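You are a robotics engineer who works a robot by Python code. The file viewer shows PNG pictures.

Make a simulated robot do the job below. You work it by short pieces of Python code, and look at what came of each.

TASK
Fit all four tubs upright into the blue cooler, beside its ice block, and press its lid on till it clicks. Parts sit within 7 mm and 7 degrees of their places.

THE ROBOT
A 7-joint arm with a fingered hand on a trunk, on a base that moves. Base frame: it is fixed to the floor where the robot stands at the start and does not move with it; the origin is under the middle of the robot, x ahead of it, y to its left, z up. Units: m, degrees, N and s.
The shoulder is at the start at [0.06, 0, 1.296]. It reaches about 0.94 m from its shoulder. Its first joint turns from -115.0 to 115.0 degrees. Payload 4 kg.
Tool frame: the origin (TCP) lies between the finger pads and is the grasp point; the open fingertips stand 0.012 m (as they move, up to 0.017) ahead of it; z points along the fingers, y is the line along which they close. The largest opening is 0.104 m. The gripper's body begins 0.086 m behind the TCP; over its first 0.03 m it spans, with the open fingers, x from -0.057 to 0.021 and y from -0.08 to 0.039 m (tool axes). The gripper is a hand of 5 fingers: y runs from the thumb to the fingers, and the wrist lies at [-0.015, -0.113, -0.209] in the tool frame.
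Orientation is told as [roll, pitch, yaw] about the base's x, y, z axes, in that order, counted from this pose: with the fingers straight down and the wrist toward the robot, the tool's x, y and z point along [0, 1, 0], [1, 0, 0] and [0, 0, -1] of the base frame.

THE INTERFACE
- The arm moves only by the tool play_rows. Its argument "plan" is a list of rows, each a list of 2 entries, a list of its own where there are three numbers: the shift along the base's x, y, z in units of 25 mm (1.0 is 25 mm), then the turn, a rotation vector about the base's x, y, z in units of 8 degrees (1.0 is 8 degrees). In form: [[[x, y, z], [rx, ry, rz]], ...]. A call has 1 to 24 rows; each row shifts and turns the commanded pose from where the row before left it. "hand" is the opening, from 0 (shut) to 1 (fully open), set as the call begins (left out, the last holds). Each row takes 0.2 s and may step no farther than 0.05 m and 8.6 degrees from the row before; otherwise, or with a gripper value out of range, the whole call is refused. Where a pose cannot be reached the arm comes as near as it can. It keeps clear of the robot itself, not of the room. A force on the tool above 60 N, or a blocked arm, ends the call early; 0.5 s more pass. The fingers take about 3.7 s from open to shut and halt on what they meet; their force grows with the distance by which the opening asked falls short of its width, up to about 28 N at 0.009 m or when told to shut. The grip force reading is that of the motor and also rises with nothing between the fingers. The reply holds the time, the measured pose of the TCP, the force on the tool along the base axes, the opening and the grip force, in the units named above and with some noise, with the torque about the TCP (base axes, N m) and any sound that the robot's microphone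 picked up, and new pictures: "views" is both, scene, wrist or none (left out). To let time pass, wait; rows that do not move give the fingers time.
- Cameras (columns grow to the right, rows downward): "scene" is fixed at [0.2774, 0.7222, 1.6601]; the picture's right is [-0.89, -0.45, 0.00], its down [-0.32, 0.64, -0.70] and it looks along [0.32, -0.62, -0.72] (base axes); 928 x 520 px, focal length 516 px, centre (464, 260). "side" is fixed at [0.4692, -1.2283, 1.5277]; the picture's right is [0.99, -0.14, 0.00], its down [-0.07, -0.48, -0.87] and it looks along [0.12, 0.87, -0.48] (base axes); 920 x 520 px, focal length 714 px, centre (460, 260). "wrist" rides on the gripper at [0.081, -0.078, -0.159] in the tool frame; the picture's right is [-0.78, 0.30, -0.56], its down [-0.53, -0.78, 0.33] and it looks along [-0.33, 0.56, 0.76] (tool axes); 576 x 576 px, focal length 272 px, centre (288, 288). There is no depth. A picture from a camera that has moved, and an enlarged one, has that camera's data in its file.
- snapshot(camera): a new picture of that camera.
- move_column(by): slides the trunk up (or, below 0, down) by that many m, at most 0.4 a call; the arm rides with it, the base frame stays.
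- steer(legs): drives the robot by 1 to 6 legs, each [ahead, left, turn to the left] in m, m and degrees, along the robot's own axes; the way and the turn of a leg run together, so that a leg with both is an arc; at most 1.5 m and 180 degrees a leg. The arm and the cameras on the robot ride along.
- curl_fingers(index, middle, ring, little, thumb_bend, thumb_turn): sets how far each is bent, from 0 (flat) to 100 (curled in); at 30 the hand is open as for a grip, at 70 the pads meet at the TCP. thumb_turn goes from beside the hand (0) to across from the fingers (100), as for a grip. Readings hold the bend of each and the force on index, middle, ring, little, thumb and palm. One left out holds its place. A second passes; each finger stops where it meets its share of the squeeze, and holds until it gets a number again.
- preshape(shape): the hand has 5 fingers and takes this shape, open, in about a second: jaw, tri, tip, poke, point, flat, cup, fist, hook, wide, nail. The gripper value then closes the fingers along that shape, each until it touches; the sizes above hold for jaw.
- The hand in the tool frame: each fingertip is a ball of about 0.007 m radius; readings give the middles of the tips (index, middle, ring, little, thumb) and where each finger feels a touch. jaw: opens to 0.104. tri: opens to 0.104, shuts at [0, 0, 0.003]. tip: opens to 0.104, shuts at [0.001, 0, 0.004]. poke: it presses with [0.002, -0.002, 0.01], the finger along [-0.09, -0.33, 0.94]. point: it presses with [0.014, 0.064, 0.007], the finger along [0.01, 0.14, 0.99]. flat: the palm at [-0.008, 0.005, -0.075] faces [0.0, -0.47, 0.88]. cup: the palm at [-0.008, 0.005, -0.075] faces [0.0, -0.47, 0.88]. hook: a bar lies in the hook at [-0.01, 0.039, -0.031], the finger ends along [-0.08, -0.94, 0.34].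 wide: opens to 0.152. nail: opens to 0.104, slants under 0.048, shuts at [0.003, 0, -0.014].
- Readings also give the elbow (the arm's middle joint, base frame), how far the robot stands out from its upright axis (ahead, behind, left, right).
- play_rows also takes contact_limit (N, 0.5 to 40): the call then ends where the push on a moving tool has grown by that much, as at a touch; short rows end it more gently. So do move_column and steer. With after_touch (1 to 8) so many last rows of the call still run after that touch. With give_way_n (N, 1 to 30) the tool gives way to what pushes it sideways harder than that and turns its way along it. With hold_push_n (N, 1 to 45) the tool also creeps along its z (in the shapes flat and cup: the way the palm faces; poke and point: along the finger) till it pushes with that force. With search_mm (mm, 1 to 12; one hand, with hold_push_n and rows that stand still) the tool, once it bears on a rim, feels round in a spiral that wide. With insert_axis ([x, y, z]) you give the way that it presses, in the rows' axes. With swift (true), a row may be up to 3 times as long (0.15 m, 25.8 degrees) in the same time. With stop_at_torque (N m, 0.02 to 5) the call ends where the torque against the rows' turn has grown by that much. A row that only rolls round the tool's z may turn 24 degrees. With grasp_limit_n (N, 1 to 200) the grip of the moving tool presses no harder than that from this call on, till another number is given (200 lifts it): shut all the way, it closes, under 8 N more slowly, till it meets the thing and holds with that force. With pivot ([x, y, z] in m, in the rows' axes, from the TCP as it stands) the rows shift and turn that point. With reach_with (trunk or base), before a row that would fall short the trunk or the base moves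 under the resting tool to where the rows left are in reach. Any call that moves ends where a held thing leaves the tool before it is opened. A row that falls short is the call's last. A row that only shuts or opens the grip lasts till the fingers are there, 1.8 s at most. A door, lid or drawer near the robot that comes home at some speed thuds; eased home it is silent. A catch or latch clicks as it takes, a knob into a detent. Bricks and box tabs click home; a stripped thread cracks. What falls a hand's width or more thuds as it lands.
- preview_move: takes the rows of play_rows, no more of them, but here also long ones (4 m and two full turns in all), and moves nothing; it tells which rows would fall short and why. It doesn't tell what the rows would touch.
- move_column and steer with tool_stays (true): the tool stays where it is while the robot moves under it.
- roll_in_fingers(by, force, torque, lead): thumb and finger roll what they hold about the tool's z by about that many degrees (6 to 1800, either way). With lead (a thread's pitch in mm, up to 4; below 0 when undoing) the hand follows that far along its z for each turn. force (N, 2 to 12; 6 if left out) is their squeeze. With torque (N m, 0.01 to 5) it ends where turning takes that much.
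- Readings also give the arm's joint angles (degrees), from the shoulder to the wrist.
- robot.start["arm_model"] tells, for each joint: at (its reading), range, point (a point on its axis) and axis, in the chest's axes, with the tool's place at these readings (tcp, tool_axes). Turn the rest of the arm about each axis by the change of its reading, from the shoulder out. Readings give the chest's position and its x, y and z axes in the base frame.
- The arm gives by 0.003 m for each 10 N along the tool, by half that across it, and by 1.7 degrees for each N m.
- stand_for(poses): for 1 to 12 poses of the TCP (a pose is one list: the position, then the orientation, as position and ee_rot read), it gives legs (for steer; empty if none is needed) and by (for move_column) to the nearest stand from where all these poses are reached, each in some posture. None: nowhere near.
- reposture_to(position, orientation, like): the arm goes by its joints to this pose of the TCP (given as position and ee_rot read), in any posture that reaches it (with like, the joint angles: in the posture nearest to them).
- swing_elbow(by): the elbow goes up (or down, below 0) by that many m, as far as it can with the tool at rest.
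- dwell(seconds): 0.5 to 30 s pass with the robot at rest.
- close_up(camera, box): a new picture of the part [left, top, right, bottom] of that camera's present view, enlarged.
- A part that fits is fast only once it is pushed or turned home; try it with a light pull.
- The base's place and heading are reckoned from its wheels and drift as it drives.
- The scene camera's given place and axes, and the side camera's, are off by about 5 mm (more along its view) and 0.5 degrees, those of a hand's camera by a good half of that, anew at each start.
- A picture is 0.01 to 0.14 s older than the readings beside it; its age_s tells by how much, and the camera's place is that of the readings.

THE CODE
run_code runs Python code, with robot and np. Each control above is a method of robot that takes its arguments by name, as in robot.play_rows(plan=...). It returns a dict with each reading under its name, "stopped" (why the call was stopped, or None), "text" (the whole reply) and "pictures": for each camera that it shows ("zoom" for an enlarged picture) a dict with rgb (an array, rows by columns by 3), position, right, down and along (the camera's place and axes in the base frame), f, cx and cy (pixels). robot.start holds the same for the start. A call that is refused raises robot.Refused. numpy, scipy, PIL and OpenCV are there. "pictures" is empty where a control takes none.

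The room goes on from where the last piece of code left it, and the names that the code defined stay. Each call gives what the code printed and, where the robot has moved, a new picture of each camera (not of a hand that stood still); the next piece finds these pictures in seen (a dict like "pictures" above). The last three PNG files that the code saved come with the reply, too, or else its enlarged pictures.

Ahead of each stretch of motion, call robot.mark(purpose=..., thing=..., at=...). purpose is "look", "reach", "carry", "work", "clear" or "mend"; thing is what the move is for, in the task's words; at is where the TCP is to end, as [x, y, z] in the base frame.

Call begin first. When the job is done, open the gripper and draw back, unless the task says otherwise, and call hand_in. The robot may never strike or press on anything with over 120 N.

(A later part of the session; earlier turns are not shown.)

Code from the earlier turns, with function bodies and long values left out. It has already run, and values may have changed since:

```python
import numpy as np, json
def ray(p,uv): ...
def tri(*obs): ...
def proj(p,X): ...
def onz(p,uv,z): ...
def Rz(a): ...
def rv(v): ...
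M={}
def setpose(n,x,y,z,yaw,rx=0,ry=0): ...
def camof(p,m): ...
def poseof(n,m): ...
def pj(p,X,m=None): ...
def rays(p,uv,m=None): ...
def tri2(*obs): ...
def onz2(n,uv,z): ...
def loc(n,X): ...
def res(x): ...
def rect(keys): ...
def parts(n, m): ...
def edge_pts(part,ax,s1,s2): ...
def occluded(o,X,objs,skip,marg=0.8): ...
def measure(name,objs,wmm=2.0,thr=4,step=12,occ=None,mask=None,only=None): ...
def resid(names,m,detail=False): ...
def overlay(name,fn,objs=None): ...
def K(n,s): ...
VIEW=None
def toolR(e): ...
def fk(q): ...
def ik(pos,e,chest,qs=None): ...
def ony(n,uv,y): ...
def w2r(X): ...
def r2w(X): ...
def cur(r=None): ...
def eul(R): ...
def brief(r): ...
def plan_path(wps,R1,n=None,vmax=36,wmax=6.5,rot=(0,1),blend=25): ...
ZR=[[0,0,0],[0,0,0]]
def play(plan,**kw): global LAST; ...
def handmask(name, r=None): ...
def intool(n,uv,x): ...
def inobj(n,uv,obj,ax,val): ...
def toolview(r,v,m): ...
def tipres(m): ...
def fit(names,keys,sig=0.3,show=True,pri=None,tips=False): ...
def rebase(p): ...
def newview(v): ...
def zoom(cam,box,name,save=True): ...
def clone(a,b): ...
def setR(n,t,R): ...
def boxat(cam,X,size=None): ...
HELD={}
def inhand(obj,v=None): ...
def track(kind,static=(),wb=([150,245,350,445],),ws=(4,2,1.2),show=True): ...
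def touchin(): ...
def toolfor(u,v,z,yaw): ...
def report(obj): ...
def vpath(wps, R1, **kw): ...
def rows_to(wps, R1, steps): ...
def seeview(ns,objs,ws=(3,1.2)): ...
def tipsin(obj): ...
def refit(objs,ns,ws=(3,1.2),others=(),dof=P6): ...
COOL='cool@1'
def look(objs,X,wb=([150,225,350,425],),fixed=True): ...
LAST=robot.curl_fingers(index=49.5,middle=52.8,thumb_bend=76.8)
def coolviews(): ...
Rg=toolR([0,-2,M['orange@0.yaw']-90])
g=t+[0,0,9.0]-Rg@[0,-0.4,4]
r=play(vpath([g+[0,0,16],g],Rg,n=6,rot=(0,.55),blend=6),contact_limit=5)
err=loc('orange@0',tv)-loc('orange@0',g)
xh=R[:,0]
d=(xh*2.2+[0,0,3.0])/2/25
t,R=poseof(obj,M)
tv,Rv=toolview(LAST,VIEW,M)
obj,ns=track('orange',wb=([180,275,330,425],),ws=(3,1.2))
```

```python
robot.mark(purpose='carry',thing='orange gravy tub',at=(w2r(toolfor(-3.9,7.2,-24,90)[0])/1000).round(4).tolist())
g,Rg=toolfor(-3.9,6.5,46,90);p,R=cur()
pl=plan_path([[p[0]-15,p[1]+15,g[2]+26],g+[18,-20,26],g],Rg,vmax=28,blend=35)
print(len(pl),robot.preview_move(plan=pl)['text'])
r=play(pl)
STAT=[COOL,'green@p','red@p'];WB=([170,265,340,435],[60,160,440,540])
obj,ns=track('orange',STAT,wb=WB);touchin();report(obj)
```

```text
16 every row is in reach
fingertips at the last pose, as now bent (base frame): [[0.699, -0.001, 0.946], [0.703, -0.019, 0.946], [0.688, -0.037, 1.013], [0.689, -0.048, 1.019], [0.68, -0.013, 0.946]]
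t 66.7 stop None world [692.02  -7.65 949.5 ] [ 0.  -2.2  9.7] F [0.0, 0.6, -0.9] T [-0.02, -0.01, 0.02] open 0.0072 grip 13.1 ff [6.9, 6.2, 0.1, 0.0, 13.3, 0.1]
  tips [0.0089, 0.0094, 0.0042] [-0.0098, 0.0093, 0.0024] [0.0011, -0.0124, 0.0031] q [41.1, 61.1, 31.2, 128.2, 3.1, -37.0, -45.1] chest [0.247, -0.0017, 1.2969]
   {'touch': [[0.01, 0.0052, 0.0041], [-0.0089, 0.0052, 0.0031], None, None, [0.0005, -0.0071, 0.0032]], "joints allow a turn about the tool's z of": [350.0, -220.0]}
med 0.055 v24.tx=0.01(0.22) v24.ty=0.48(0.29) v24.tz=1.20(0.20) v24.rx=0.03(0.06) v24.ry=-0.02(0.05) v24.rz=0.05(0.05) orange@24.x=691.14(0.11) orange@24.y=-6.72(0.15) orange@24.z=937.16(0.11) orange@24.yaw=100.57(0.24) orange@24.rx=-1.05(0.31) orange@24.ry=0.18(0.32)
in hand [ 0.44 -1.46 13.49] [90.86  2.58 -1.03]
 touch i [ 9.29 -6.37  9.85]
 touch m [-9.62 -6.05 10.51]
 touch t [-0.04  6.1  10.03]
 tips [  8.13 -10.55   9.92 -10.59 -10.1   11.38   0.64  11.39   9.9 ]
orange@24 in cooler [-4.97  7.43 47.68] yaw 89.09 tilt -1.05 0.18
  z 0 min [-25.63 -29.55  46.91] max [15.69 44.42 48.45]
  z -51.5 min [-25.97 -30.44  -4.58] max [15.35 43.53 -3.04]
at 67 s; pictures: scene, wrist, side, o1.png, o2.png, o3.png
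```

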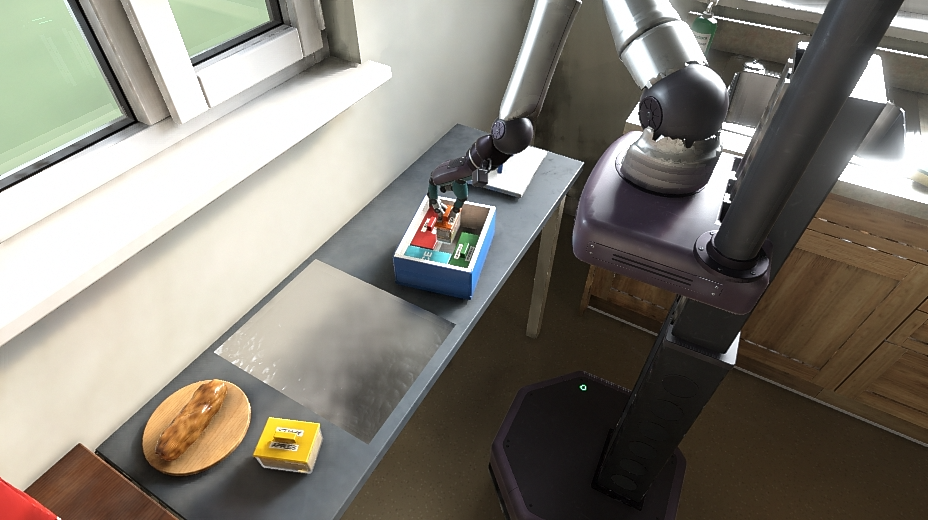

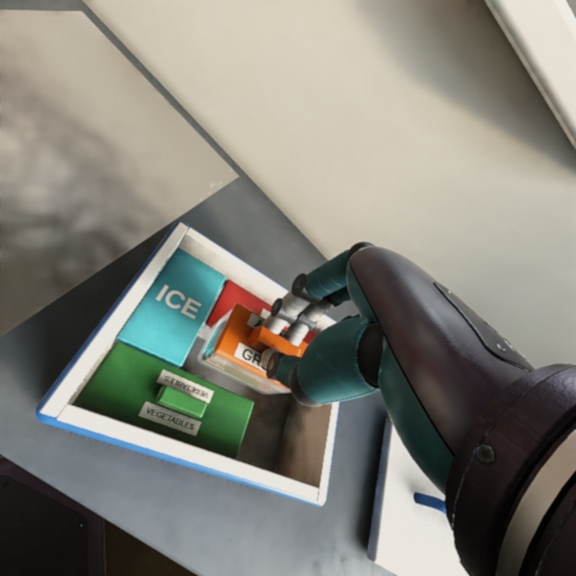

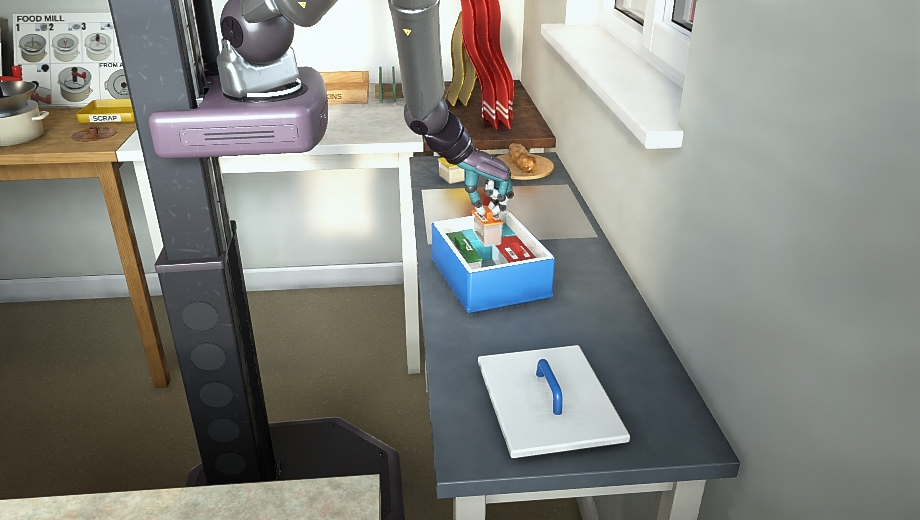

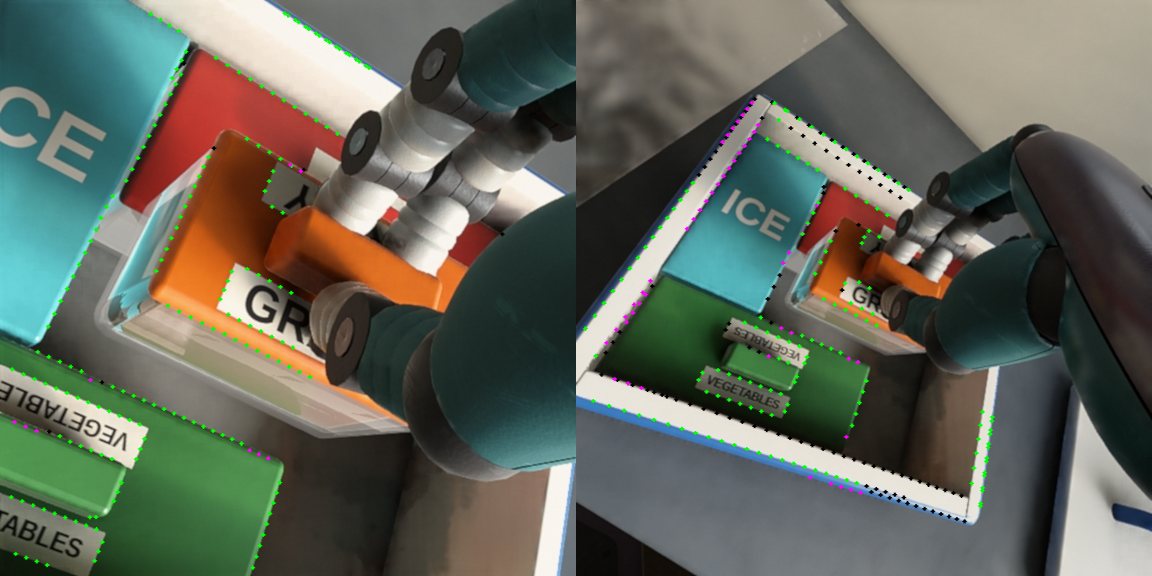

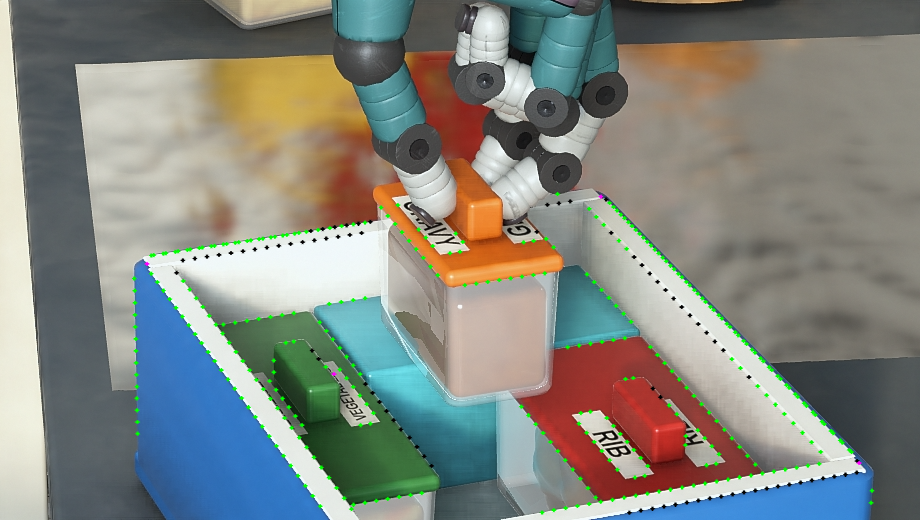

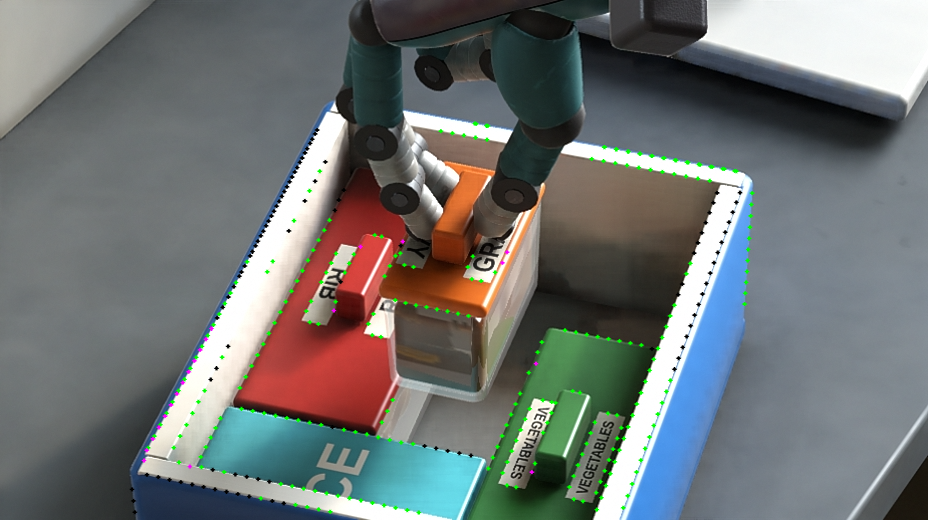

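```python
g1,Rg=toolfor(-3.8,6.8,40,89.6);g2,_=toolfor(-3.8,7.0,-10,89.6)
r=play(rows_to([g1,g2],Rg,[2,10]),contact_limit=3)
obj,ns=track('orange',STAT,wb=WB);report(obj)
if r['stopped'] is None:
    g1,Rg=toolfor(-3.8,7.2,-14,89.6);g2,_=toolfor(-3.8,7.2,-25,89.6)
    r=play(rows_to([g1,g2],Rg,[2,6])+[ZR,ZR],contact_limit=2.5)
    obj,ns=track('orange',STAT,wb=WB);touchin();report(obj)
```

```text
t 69.8 stop None world [694.83  -7.94 890.9 ] [ 1.1 -2.2 10.2] F [0.2, 0.7, -0.9] T [0.02, 0.01, 0.01] open 0.0078 grip 12.9 ff [7.4, 5.8, 0.0, 0.0, 13.2, 0.0]
  tips [0.0075, 0.0091, 0.0035] [-0.0098, 0.0093, 0.0024] [0.0011, -0.0124, 0.0031] q [41.9, 72.8, 29.0, 121.9, -3.0, -39.6, -46.3] chest [0.246, -0.0024, 1.2952]
   {'touch': [[0.0084, 0.0054, 0.0035], [-0.009, 0.0048, 0.0024], None, None, [0.0004, -0.007, 0.0026]], "joints allow a turn about the tool's z of": [310.0, -220.0]}
med 0.055 v25.tx=-0.06(0.20) v25.ty=0.11(0.24) v25.tz=1.62(0.20) v25.rx=0.03(0.06) v25.ry=-0.02(0.06) v25.rz=-0.00(0.05) orange@25.x=694.04(0.10) orange@25.y=-7.10(0.13) orange@25.z=879.07(0.12) orange@25.yaw=100.37(0.23) orange@25.rx=1.30(0.35) orange@25.ry=-1.15(0.36)
in hand [ 0.51 -1.16 13.42] [90.14  0.86 -0.04]
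orange@25 in cooler [ -2.2    6.48 -10.4 ] yaw 88.89 tilt 1.3 -1.15
  z 0 min [-22.98 -30.57 -11.57] max [18.57 43.53 -9.24]
  z -51.5 min [-21.74 -29.63 -63.05] max [ 19.81  44.48 -60.71]
t 72.4 stop None world [691.92  -6.95 878.5 ] [-0.1 -1.  11. ] F [0.1, 0.0, 0.4] T [-0.01, -0.01, 0.0] open 0.007 grip 13.3 ff [7.0, 5.9, 0.1, 0.1, 13.5, 0.0]
  tips [0.0088, 0.0091, 0.0038] [-0.0098, 0.0093, 0.0024] [0.0011, -0.0124, 0.0031] q [39.8, 74.1, 27.5, 120.5, -2.2, -39.8, -47.2] chest [0.2459, -0.0023, 1.2951]
   {'mean force': [-0.36, 0.07, 0.12], 'touch': [[0.0095, 0.0044, 0.0042], [-0.009, 0.0048, 0.0028], None, None, [0.0, -0.0073, 0.0032]], "joints allow a turn about the tool's z of": [320.0, -220.0]}
med 0.055 v26.tx=0.72(0.20) v26.ty=-0.35(0.24) v26.tz=0.63(0.20) v26.rx=-0.02(0.07) v26.ry=0.02(0.07) v26.rz=0.07(0.05) orange@26.x=690.91(0.15) orange@26.y=-5.04(0.17) orange@26.z=867.67(0.16) orange@26.yaw=103.42(0.37) orange@26.rx=5.19(0.50) orange@26.ry=-5.74(0.60)
in hand [ 2.52 -1.49 11.42] [92.51 -5.65  4.12]
 touch i [ 7.18 -6.84  6.09]
 touch m [-11.18  -6.71   8.76]
 touch t [-1.71  5.03  8.91]
 tips [  6.31 -11.53   6.07 -12.15 -11.19   8.77  -0.38  10.05   9.43]
orange@26 in cooler [ -4.86   9.13 -21.81] yaw 91.95 tilt 5.19 -5.74
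  z 0 min [-26.18 -28.04 -26.55] max [ 16.46  46.3  -17.07]
  z -51.5 min [-20.21 -24.51 -77.58] max [ 22.43  49.83 -68.1 ]
at 72 s; pictures: scene, wrist, side, o1.png, o2.png, o3.png
```

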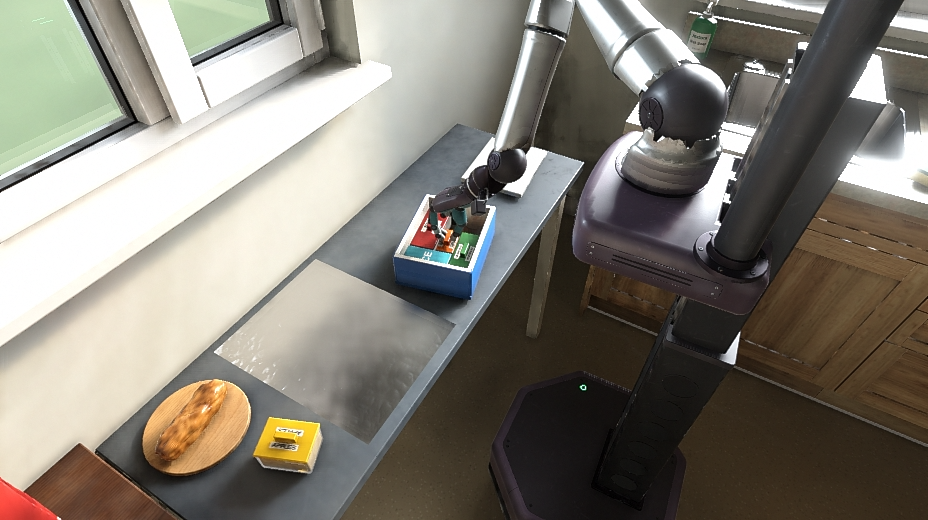

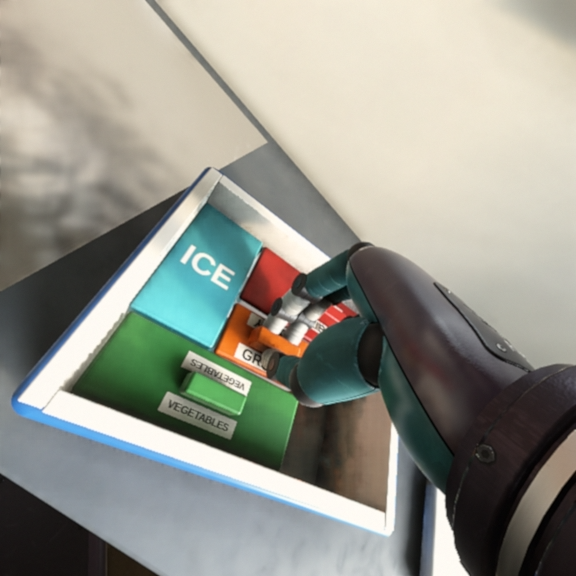

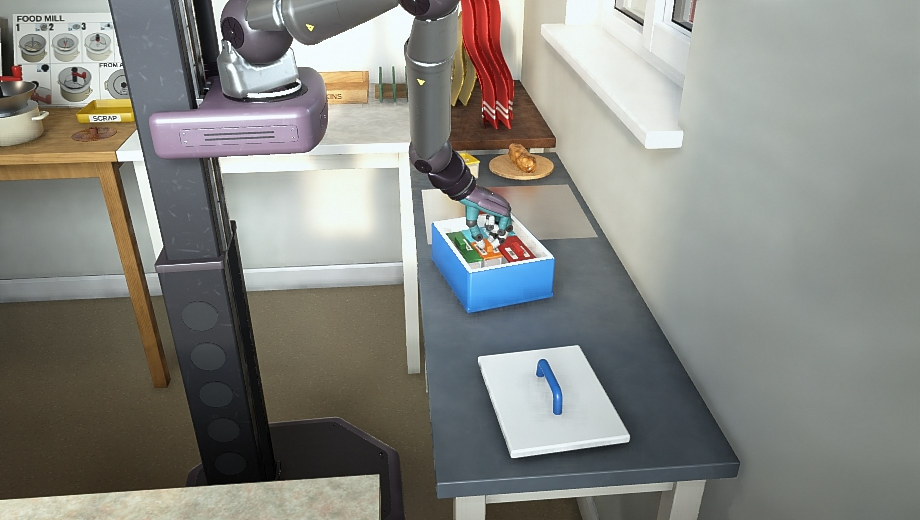

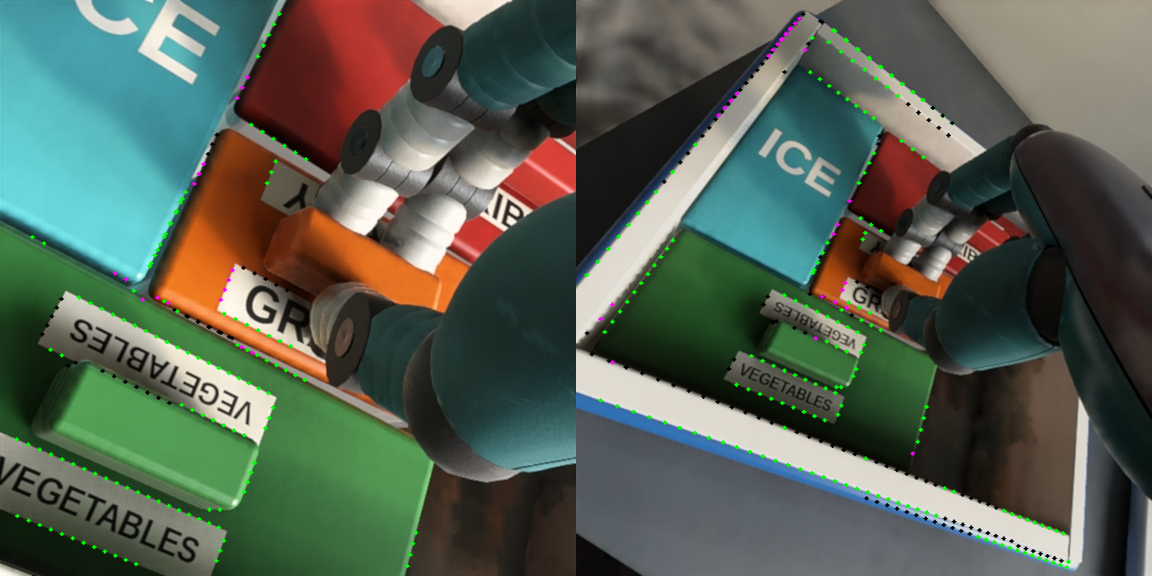

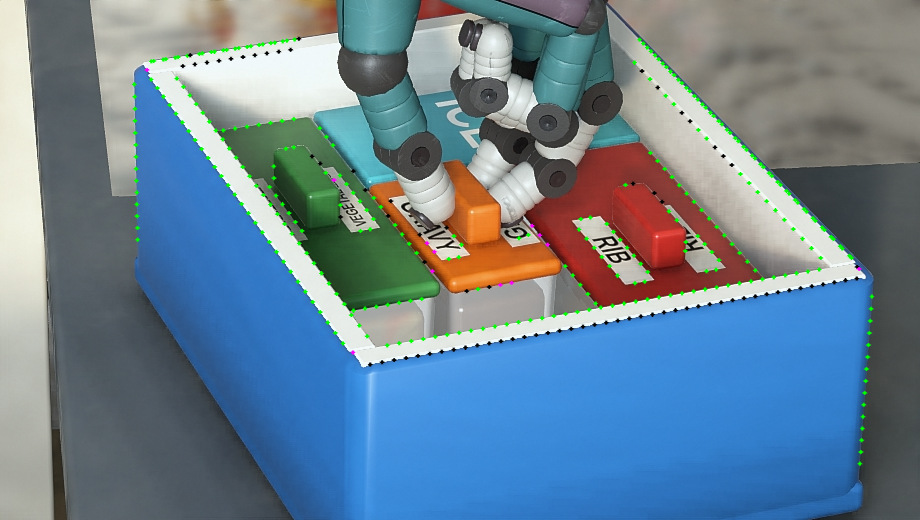

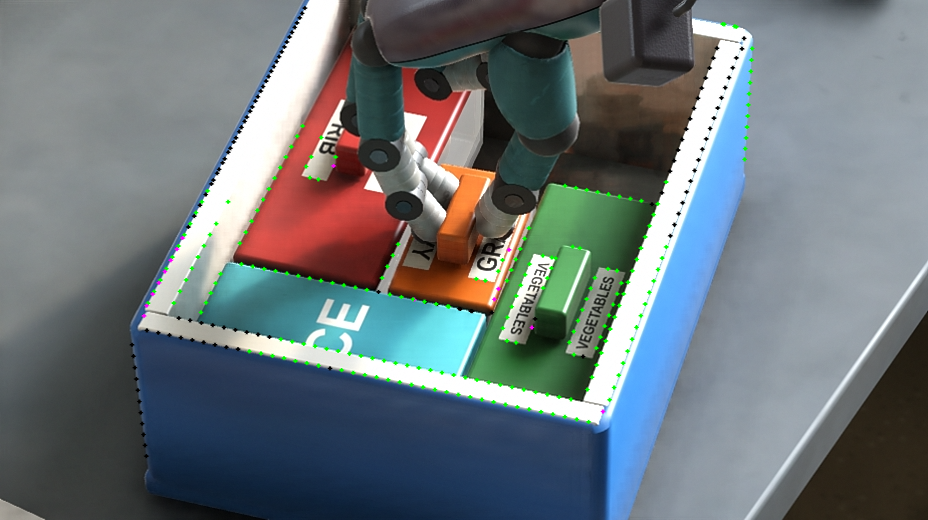

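```python
p,R=cur();t,_=poseof('yellow@0',M)
robot.mark(purpose='clear',thing='orange gravy tub',at=(w2r(p+[0,0,45])/1000).round(4).tolist())
r=play([ZR,ZR],hand=0.23)
pl=plan_path([p+[0,0,75],t+[5,-70,105],t+[0,0,45]],toolR([0,-2,M['yellow@0.yaw']+90]),rot=(0.09,0.97),vmax=38,wmax=7)
print(len(pl),np.array(pl[:4]).reshape(4,6)*25,robot.preview_move(plan=pl)['text'])
```

```text
t 74.0 stop None world [691.83  -8.25 877.9 ] [-0.1 -1.  11. ] F [-0.3, 0.2, 0.5] T [-0.02, -0.01, -0.04] open 0.0245 grip 0.1 ff [0.0, 0.0, 0.0, 0.0, 0.1, 0.1]
  tips [0.0083, 0.0198, 0.0042] [-0.0078, 0.0192, 0.004] [-0.0003, -0.02, 0.0029] q [39.9, 74.1, 27.5, 120.5, -2.3, -39.7, -47.2] chest [0.246, -0.0024, 1.2951]
   {'mean force': [0.15, 0.0, 0.46], "joints allow a turn about the tool's z of": [320.0, -220.0]}
19 [[ 0.01  0.13  7.57  0.   -0.    0.  ]
 [ 0.03  0.35 20.18  0.   -0.    0.  ]
 [ 0.15  2.92 32.35  0.03 -0.02  3.3 ]
 [ 1.52 33.18 14.99  0.23 -0.1  21.83]] every row is in reach
fingertips at the last pose, as now bent (base frame): [[0.692, 0.532, 0.892], [0.708, 0.537, 0.892], [0.734, 0.516, 0.951], [0.745, 0.519, 0.957], [0.714, 0.497, 0.892]]
at 74 s; pictures: scene, wrist, side
```

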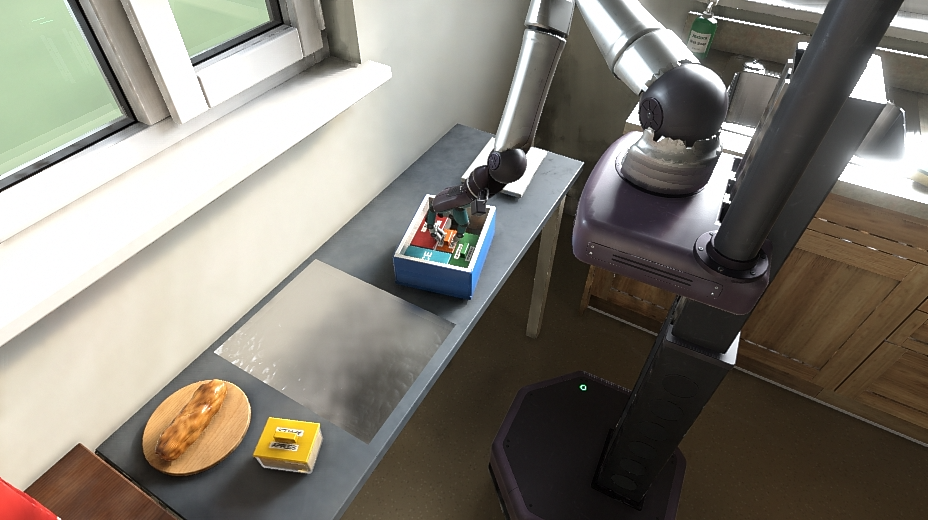

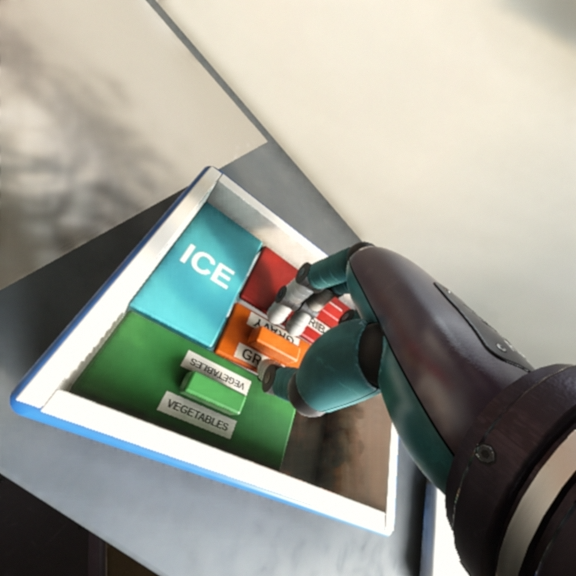

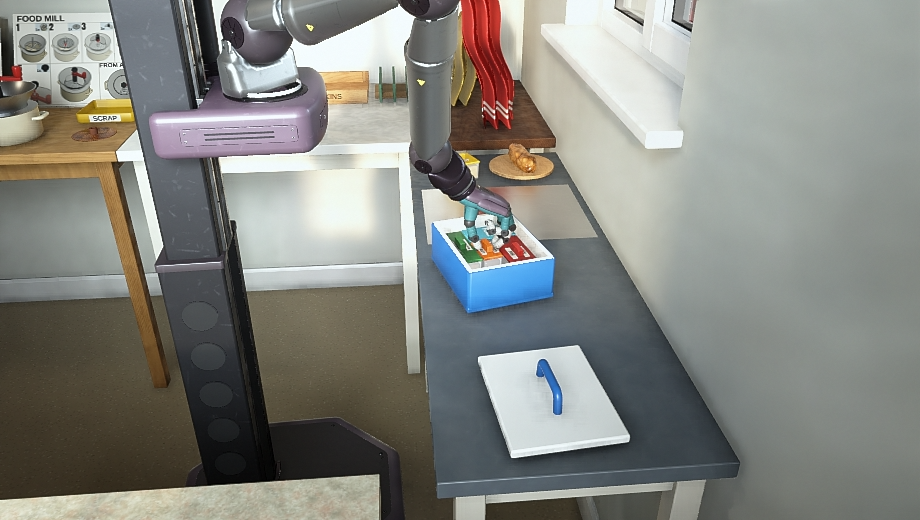

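```python
robot.mark(purpose='reach',thing='yellow apples tub',at=(w2r(t+[0,0,13.5])/1000).round(4).tolist())
r=play(pl)
look(['yellow@0'],t+[0,0,25],wb=([150,245,350,445],),fixed=False)
tc,Rc=poseof(COOL,M);setR('orange@p',tc+Rc@[-4.3,7.3,-23.9],Rc@Rz(90))
ns=coolviews();refit(['green@p','red@p','orange@p',COOL],ns,ws=(1.5,.8),dof='x y z yaw');report('green@p');report('red@p');report('orange@p');overlay(ns[1],'o2.png');overlay(ns[0],'o3.png');
```

```text
t 79.0 stop None world [705.35 520.1  894.7 ] [ -0.   -1.9 110.1] F [0.5, 0.2, -0.7] T [0.0, -0.02, 0.03] open 0.0244 grip 0.1 ff [0.1, 0.1, 0.0, 0.1, 0.1, 0.1]
  tips [0.0083, 0.0198, 0.0042] [-0.0078, 0.0192, 0.004] [-0.0003, -0.02, 0.0029] q [-24.1, 91.3, 46.0, 47.8, -11.3, 38.9, -79.3] chest [0.2469, 0.0017, 1.2953]
   {"joints allow a turn about the tool's z of": [160.0, -30.0]}
med 0.026 v27.tx=1.72(0.32) v27.ty=1.63(0.33) v27.tz=0.29(0.52) v27.rx=0.02(0.08) v27.ry=-0.03(0.08) v27.rz=-0.00(0.07)
tips in yellow@0 [ -8.04  22.54  40.92   8.06  21.97  41.11   0.65 -17.26  40.9 ]
med 0.044 green@p.x=641.54(0.05) green@p.y=10.77(0.08) green@p.z=865.55(0.06) green@p.yaw=101.26(0.13) red@p.x=748.39(0.05) red@p.y=-31.35(0.09) red@p.z=865.50(0.06) red@p.yaw=100.94(0.08) orange@p.x=691.48(0.05) orange@p.y=-7.03(0.07) orange@p.z=865.60(0.05) orange@p.yaw=103.21(0.17) cool@1.x=697.51(0.05) cool@1.y=-13.02(0.07) cool@1.z=889.47(0.05) cool@1.yaw=11.48(0.04)
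green@p in cooler [-50.11  34.46 -23.92] yaw 89.78 tilt -0.03 -0.2
  z 0 min [-74.46 -29.83 -24.07] max [-25.76  98.76 -23.76]
  z -51.5 min [-74.29 -29.89 -75.57] max [-25.59  98.69 -75.26]
red@p in cooler [ 46.21 -28.09 -23.97] yaw 89.46 tilt -0.06 0.28
  z 0 min [ 17.53 -99.99 -24.12] max [ 74.89  43.82 -23.83]
  z -51.5 min [ 17.27 -99.99 -75.62] max [ 74.63  43.82 -75.33]
orange@p in cooler [ -4.72   7.08 -23.87] yaw 91.72 tilt 0.0 0.0
  z 0 min [-25.89 -30.18 -23.87] max [ 16.46  44.34 -23.87]
  z -51.5 min [-25.89 -30.18 -75.37] max [ 16.46  44.34 -75.37]
at 79 s; pictures: scene, wrist, side, o1.png, o2.png, o3.png
```

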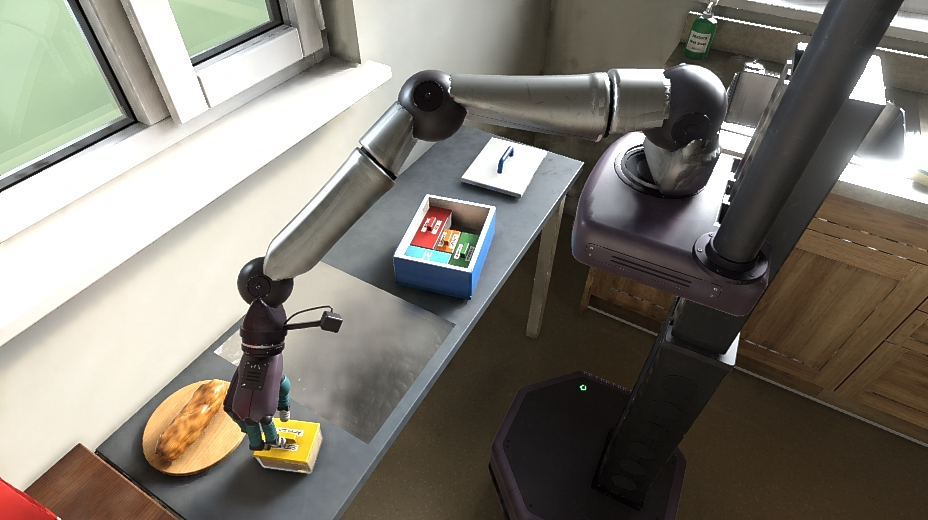

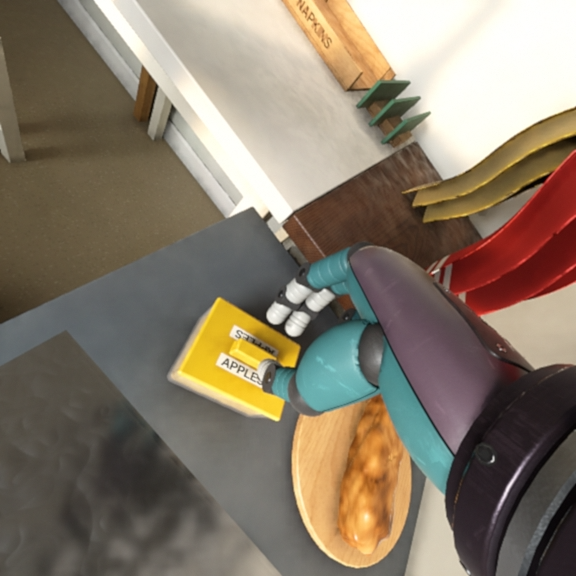

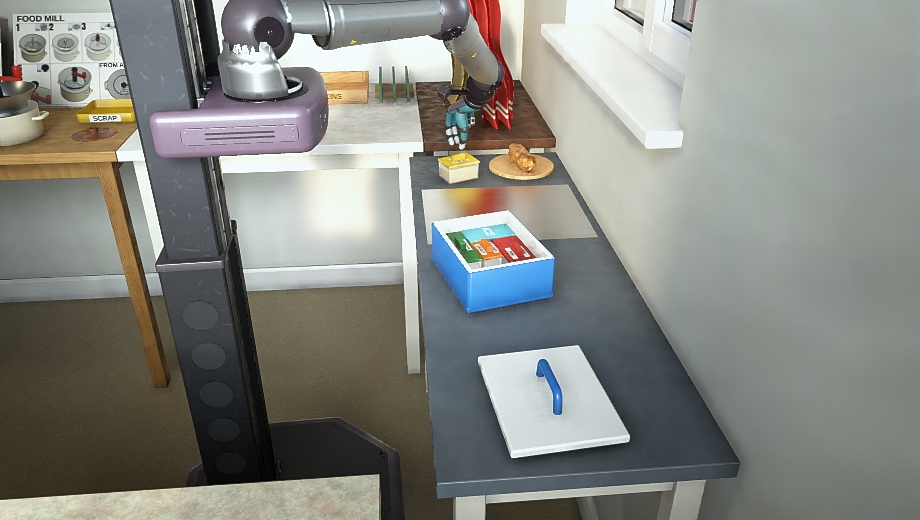

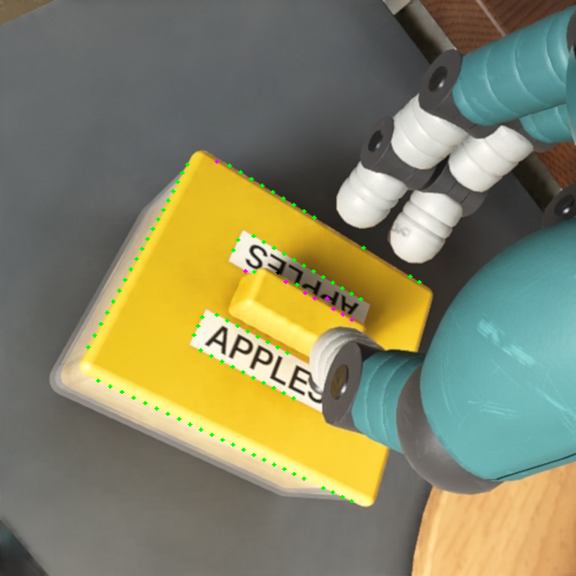

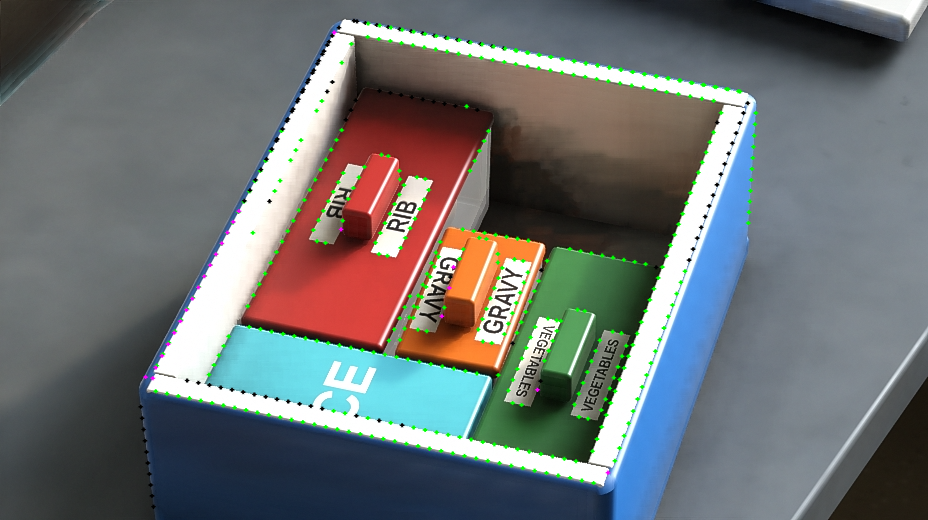

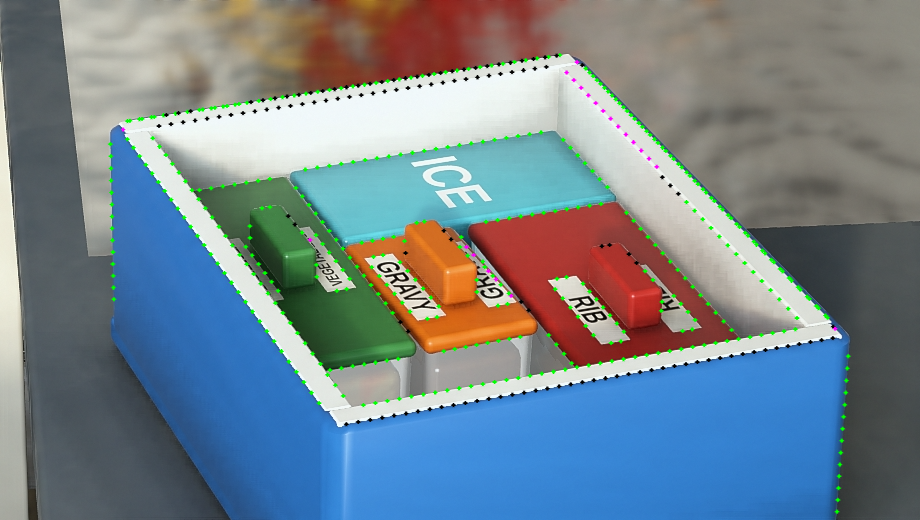

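```python
t,R=poseof('yellow@0',M);Rg=toolR([0,-2,M['yellow@0.yaw']+90])
g=t+[0,0,9.8]-Rg@[0,-1.0,3.7]
r=play(vpath([g+[0,0,16],g],Rg,n=6,rot=(0,.55),blend=6),contact_limit=5)
look(['yellow@0'],t,wb=([150,245,350,445],),fixed=False)
tv,Rv=toolview(LAST,VIEW,M);err=loc('yellow@0',tv)-loc('yellow@0',g);print(err)
```

```text
t 80.9 stop None world [706.56 515.61 864.4 ] [  0.1  -2.4 110. ] F [-0.7, -0.3, -0.5] T [0.02, -0.01, 0.0] open 0.0244 grip 0.0 ff [0.0, 0.0, 0.0, 0.0, 0.0, 0.0]
  tips [0.0083, 0.0198, 0.0042] [-0.0078, 0.0192, 0.004] [-0.0003, -0.02, 0.0029] q [-24.6, 95.6, 46.8, 44.0, -11.2, 39.2, -82.1] chest [0.2469, 0.0017, 1.2953]
   {"joints allow a turn about the tool's z of": [130.0, -20.0]}
med 0.033 v29.tx=-0.76(0.30) v29.ty=2.09(0.32) v29.tz=1.20(0.54) v29.rx=0.03(0.08) v29.ry=0.00(0.08) v29.rz=0.02(0.08)
tips in yellow@0 [-10.7   19.32  11.73   5.4   18.73  11.88  -2.06 -20.49  11.32]
[-2.38 -1.5   1.54]
at 81 s; pictures: scene, wrist, side, o1.png
```

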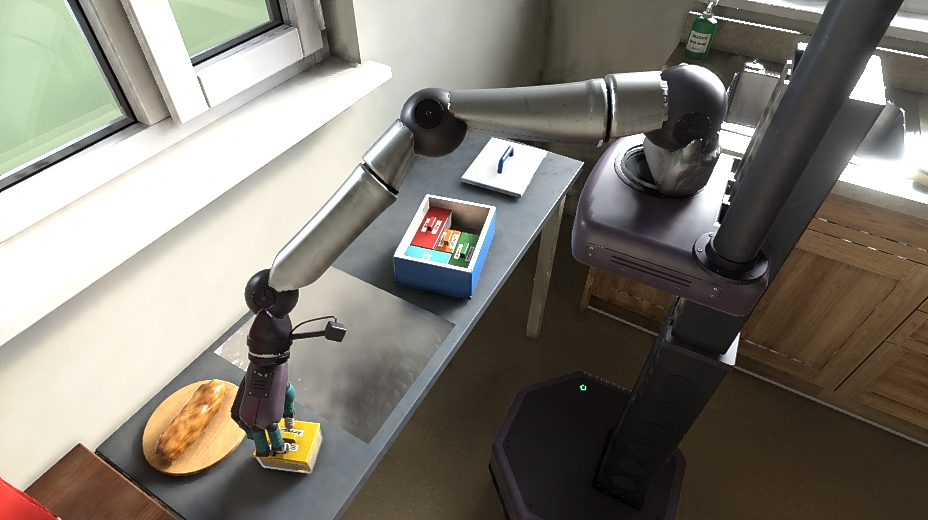

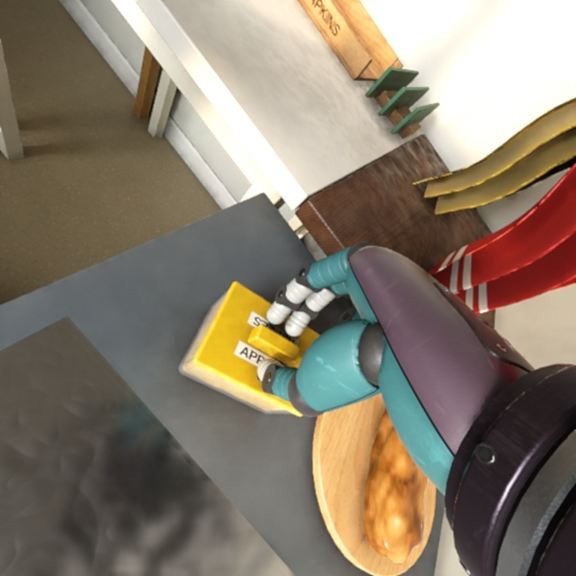

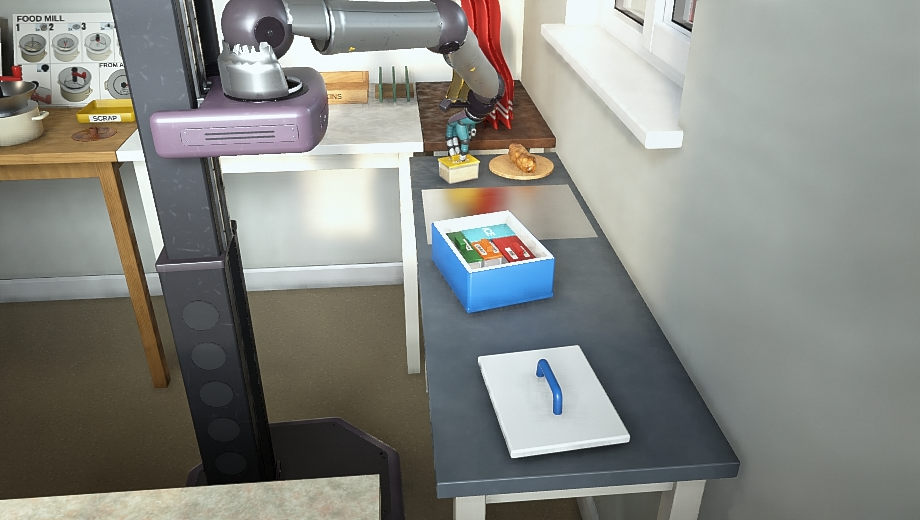

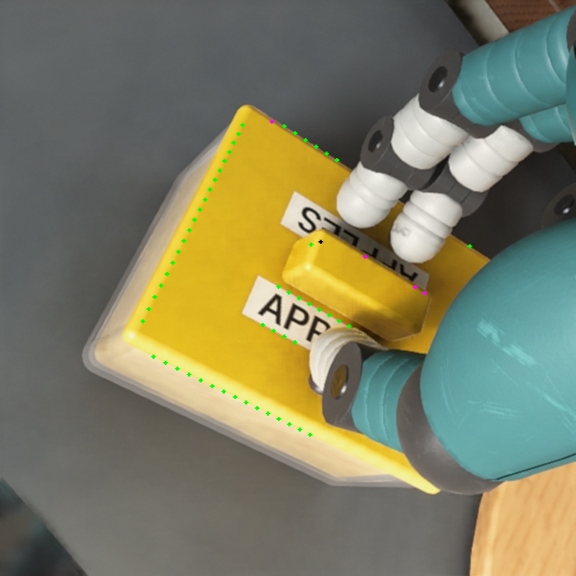

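```python
d=R@np.array([1.8,1.0,-1.7])
play([[(d/25).tolist(),[0,0,0]]]+[ZR]*5,hand=0,grasp_limit_n=14);print(LAST['bend'])
tv,Rv=toolview(LAST,VIEW,M);HELD['t']=(t-tv)@Rv;HELD['R']=Rv.T@R
obj,ns=track('yellow',wb=([160,265,340,445],),ws=(3,1.2));touchin()
```

```text
t 82.8 stop None world [707.55 518.91 864.8 ] [  0.1  -2.4 110. ] F [0.3, 0.3, 0.1] T [-0.02, -0.03, 0.0] open 0.0071 grip 13.6 ff [6.2, 6.7, 0.1, 0.1, 13.3, 0.0]
  tips [0.0091, 0.0101, 0.0036] [-0.009, 0.0105, 0.0044] [0.0001, -0.0118, 0.0033] q [-25.0, 96.0, 46.8, 43.0, -11.1, 39.5, -82.3] chest [0.2469, 0.0017, 1.2953]
   {'mean force': [0.1, 0.18, 0.2], 'touch': [[0.0095, 0.0048, 0.0034], [-0.0094, 0.0048, 0.0034], None, None, [0.0008, -0.0074, 0.0022]], "joints allow a turn about the tool's z of": [130.0, -20.0]}
[68.0, 68.0, 100.0, 100.0, 67.0, 100.0]
med 0.029 v30.tx=1.95(0.29) v30.ty=1.20(0.32) v30.tz=-0.70(0.49) v30.rx=0.00(0.08) v30.ry=-0.04(0.08) v30.rz=-0.01(0.08) yellow@30.x=707.78(0.10) yellow@30.y=518.90(0.08) yellow@30.z=850.56(0.08) yellow@30.yaw=20.15(0.17) yellow@30.rx=-0.05(0.18) yellow@30.ry=0.12(0.13)
in hand [ 2.13 -1.06 13.55] [-89.85   2.39   0.07]
 touch i [-7.37  5.45 10.37]
 touch m [11.53  5.4  10.4 ]
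 touch t [ 1.3  -6.81 11.08]
 tips [ -6.95  10.76  10.4   11.15  11.14   9.64   1.99 -11.16   9.79]
at 83 s; pictures: scene, wrist, side, o1.png, o2.png, o3.png
```

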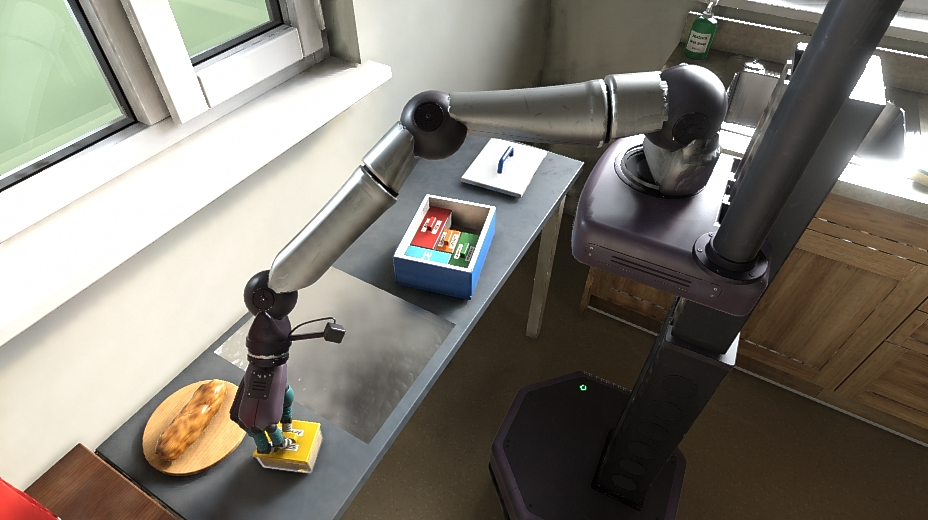

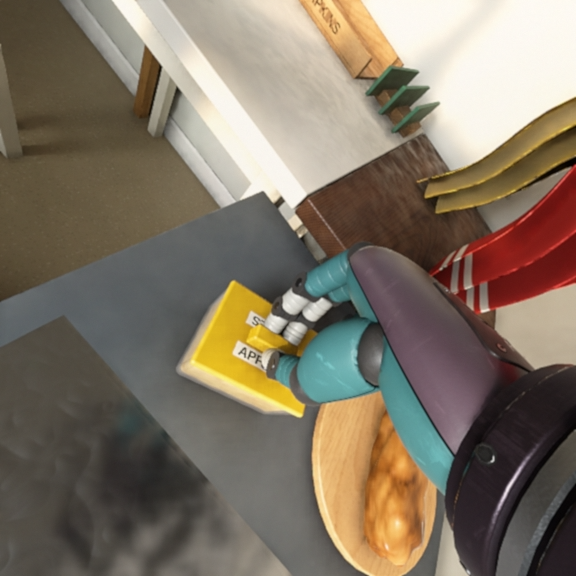

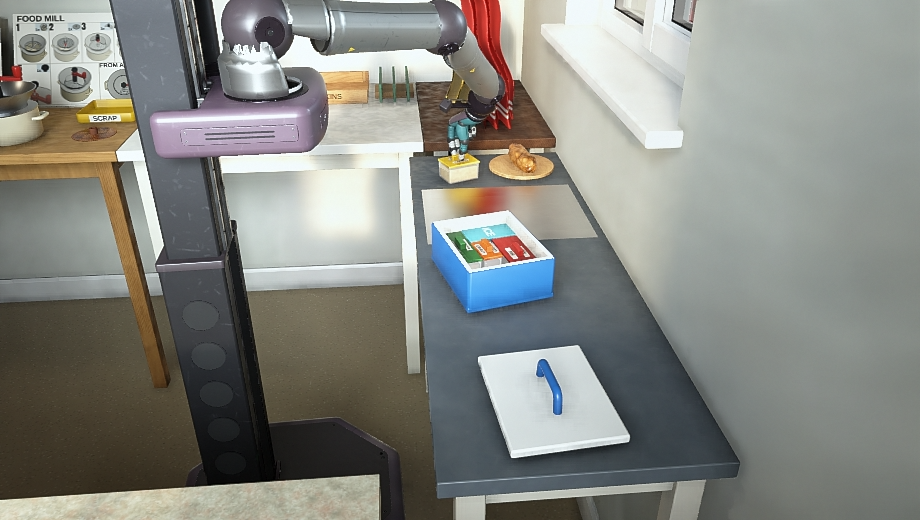

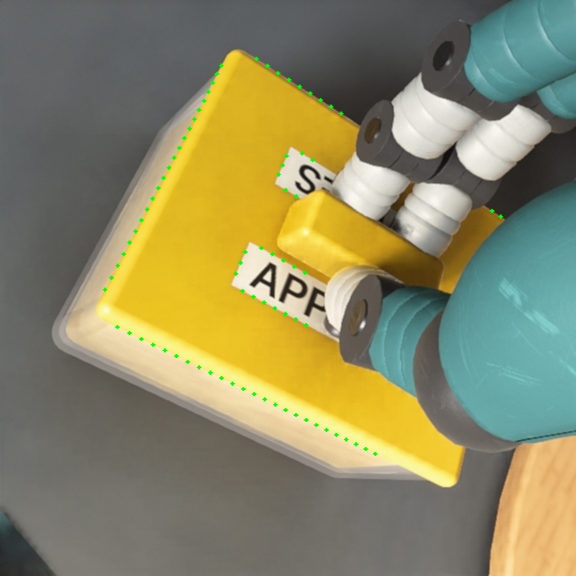

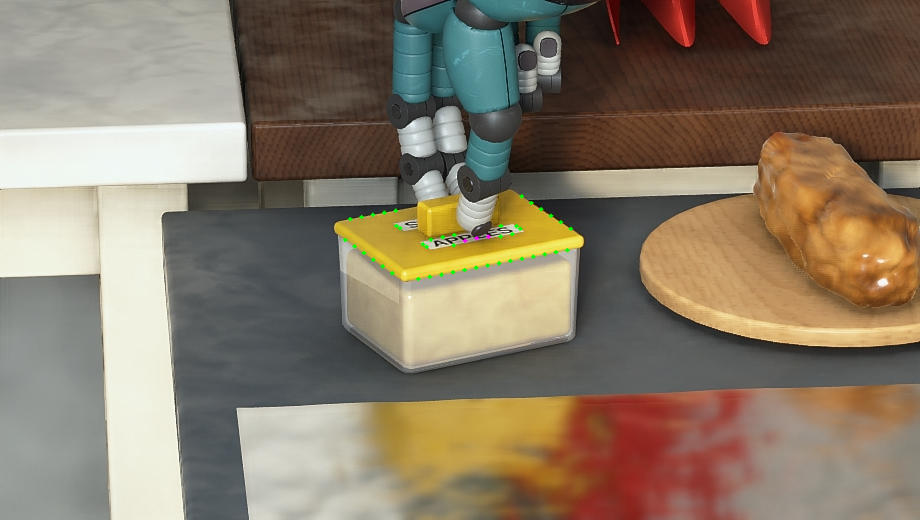

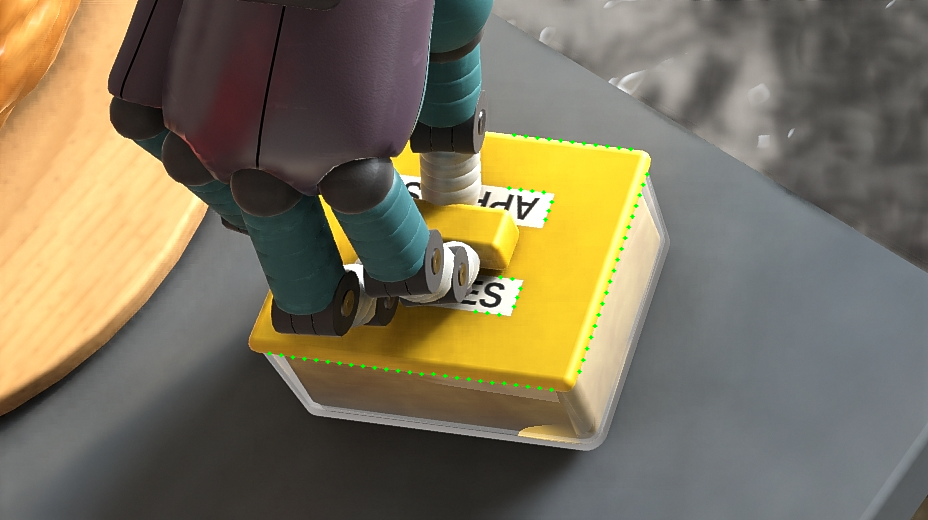

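```python
robot.mark(purpose='carry',thing='yellow apples tub',at=(w2r(toolfor(-29.1,-65.4,-24,0)[0])/1000).round(4).tolist())
g,Rg=toolfor(-27.5,-62.5,59,0);p,R=cur()
pl=plan_path([p+[0,-12,65],g+[0,290,20],g+[0,50,14],g],Rg,vmax=33,blend=35)
print(len(pl),robot.preview_move(plan=pl)['text'])
r=play(pl)
STAT=[COOL,'green@p','red@p','orange@p'];WB=([160,265,340,445],[60,160,440,540])
obj,ns=track('yellow',STAT,wb=WB,ws=(3,1.5,1.0));touchin();report(obj)
```

```text
23 every row is in reach
fingertips at the last pose, as now bent (base frame): [[0.675, -0.073, 0.957], [0.693, -0.07, 0.957], [0.712, -0.086, 1.023], [0.723, -0.084, 1.028], [0.688, -0.093, 0.957]]
t 88.5 stop None world [688.98 -79.86 961.  ] [ -0.2  -2.  101.5] F [0.3, -0.7, -2.2] T [0.01, -0.01, -0.01] open 0.0068 grip 13.8 ff [6.3, 6.4, 0.0, 0.0, 12.6, 0.0]
  tips [0.0091, 0.0101, 0.0036] [-0.009, 0.0105, 0.0044] [0.0001, -0.0118, 0.0033] q [58.1, 71.9, 46.1, 93.5, -17.9, 53.5, -115.3] chest [0.2469, -0.0037, 1.2954]
   {'touch': [[0.0097, 0.0044, 0.0038], [-0.0085, 0.0051, 0.0039], None, None, [-0.0004, -0.0072, 0.0032]], "joints allow a turn about the tool's z of": [360.0, -110.0]}
med 0.044 v31.tx=0.07(0.22) v31.ty=0.76(0.18) v31.tz=1.03(0.24) v31.rx=0.03(0.04) v31.ry=0.08(0.05) v31.rz=0.00(0.04) yellow@31.x=686.67(0.07) yellow@31.y=-80.26(0.08) yellow@31.z=948.75(0.06) yellow@31.yaw=11.39(0.13) yellow@31.rx=-0.40(0.12) yellow@31.ry=0.65(0.11)
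in hand [ 2.41 -1.26 13.21] [-90.14   2.31   0.85]
 touch i [-7.44  5.26  9.52]
 touch m [10.76  6.    9.72]
 touch t [ 2.68 -6.34  9.8 ]
 tips [ -6.86  10.95   9.96  11.25  11.41   9.44   2.19 -10.93   9.51]
yellow@31 in cooler [-24.01 -63.73  59.28] yaw -0.1 tilt -0.4 0.65
  z 0 min [-69.2  -98.    58.56] max [ 21.19 -29.46  60.  ]
  z -51.5 min [-69.84 -98.23   7.07] max [ 20.55 -29.69   8.5 ]
at 89 s; pictures: scene, wrist, side, o1.png, o2.png, o3.png
```

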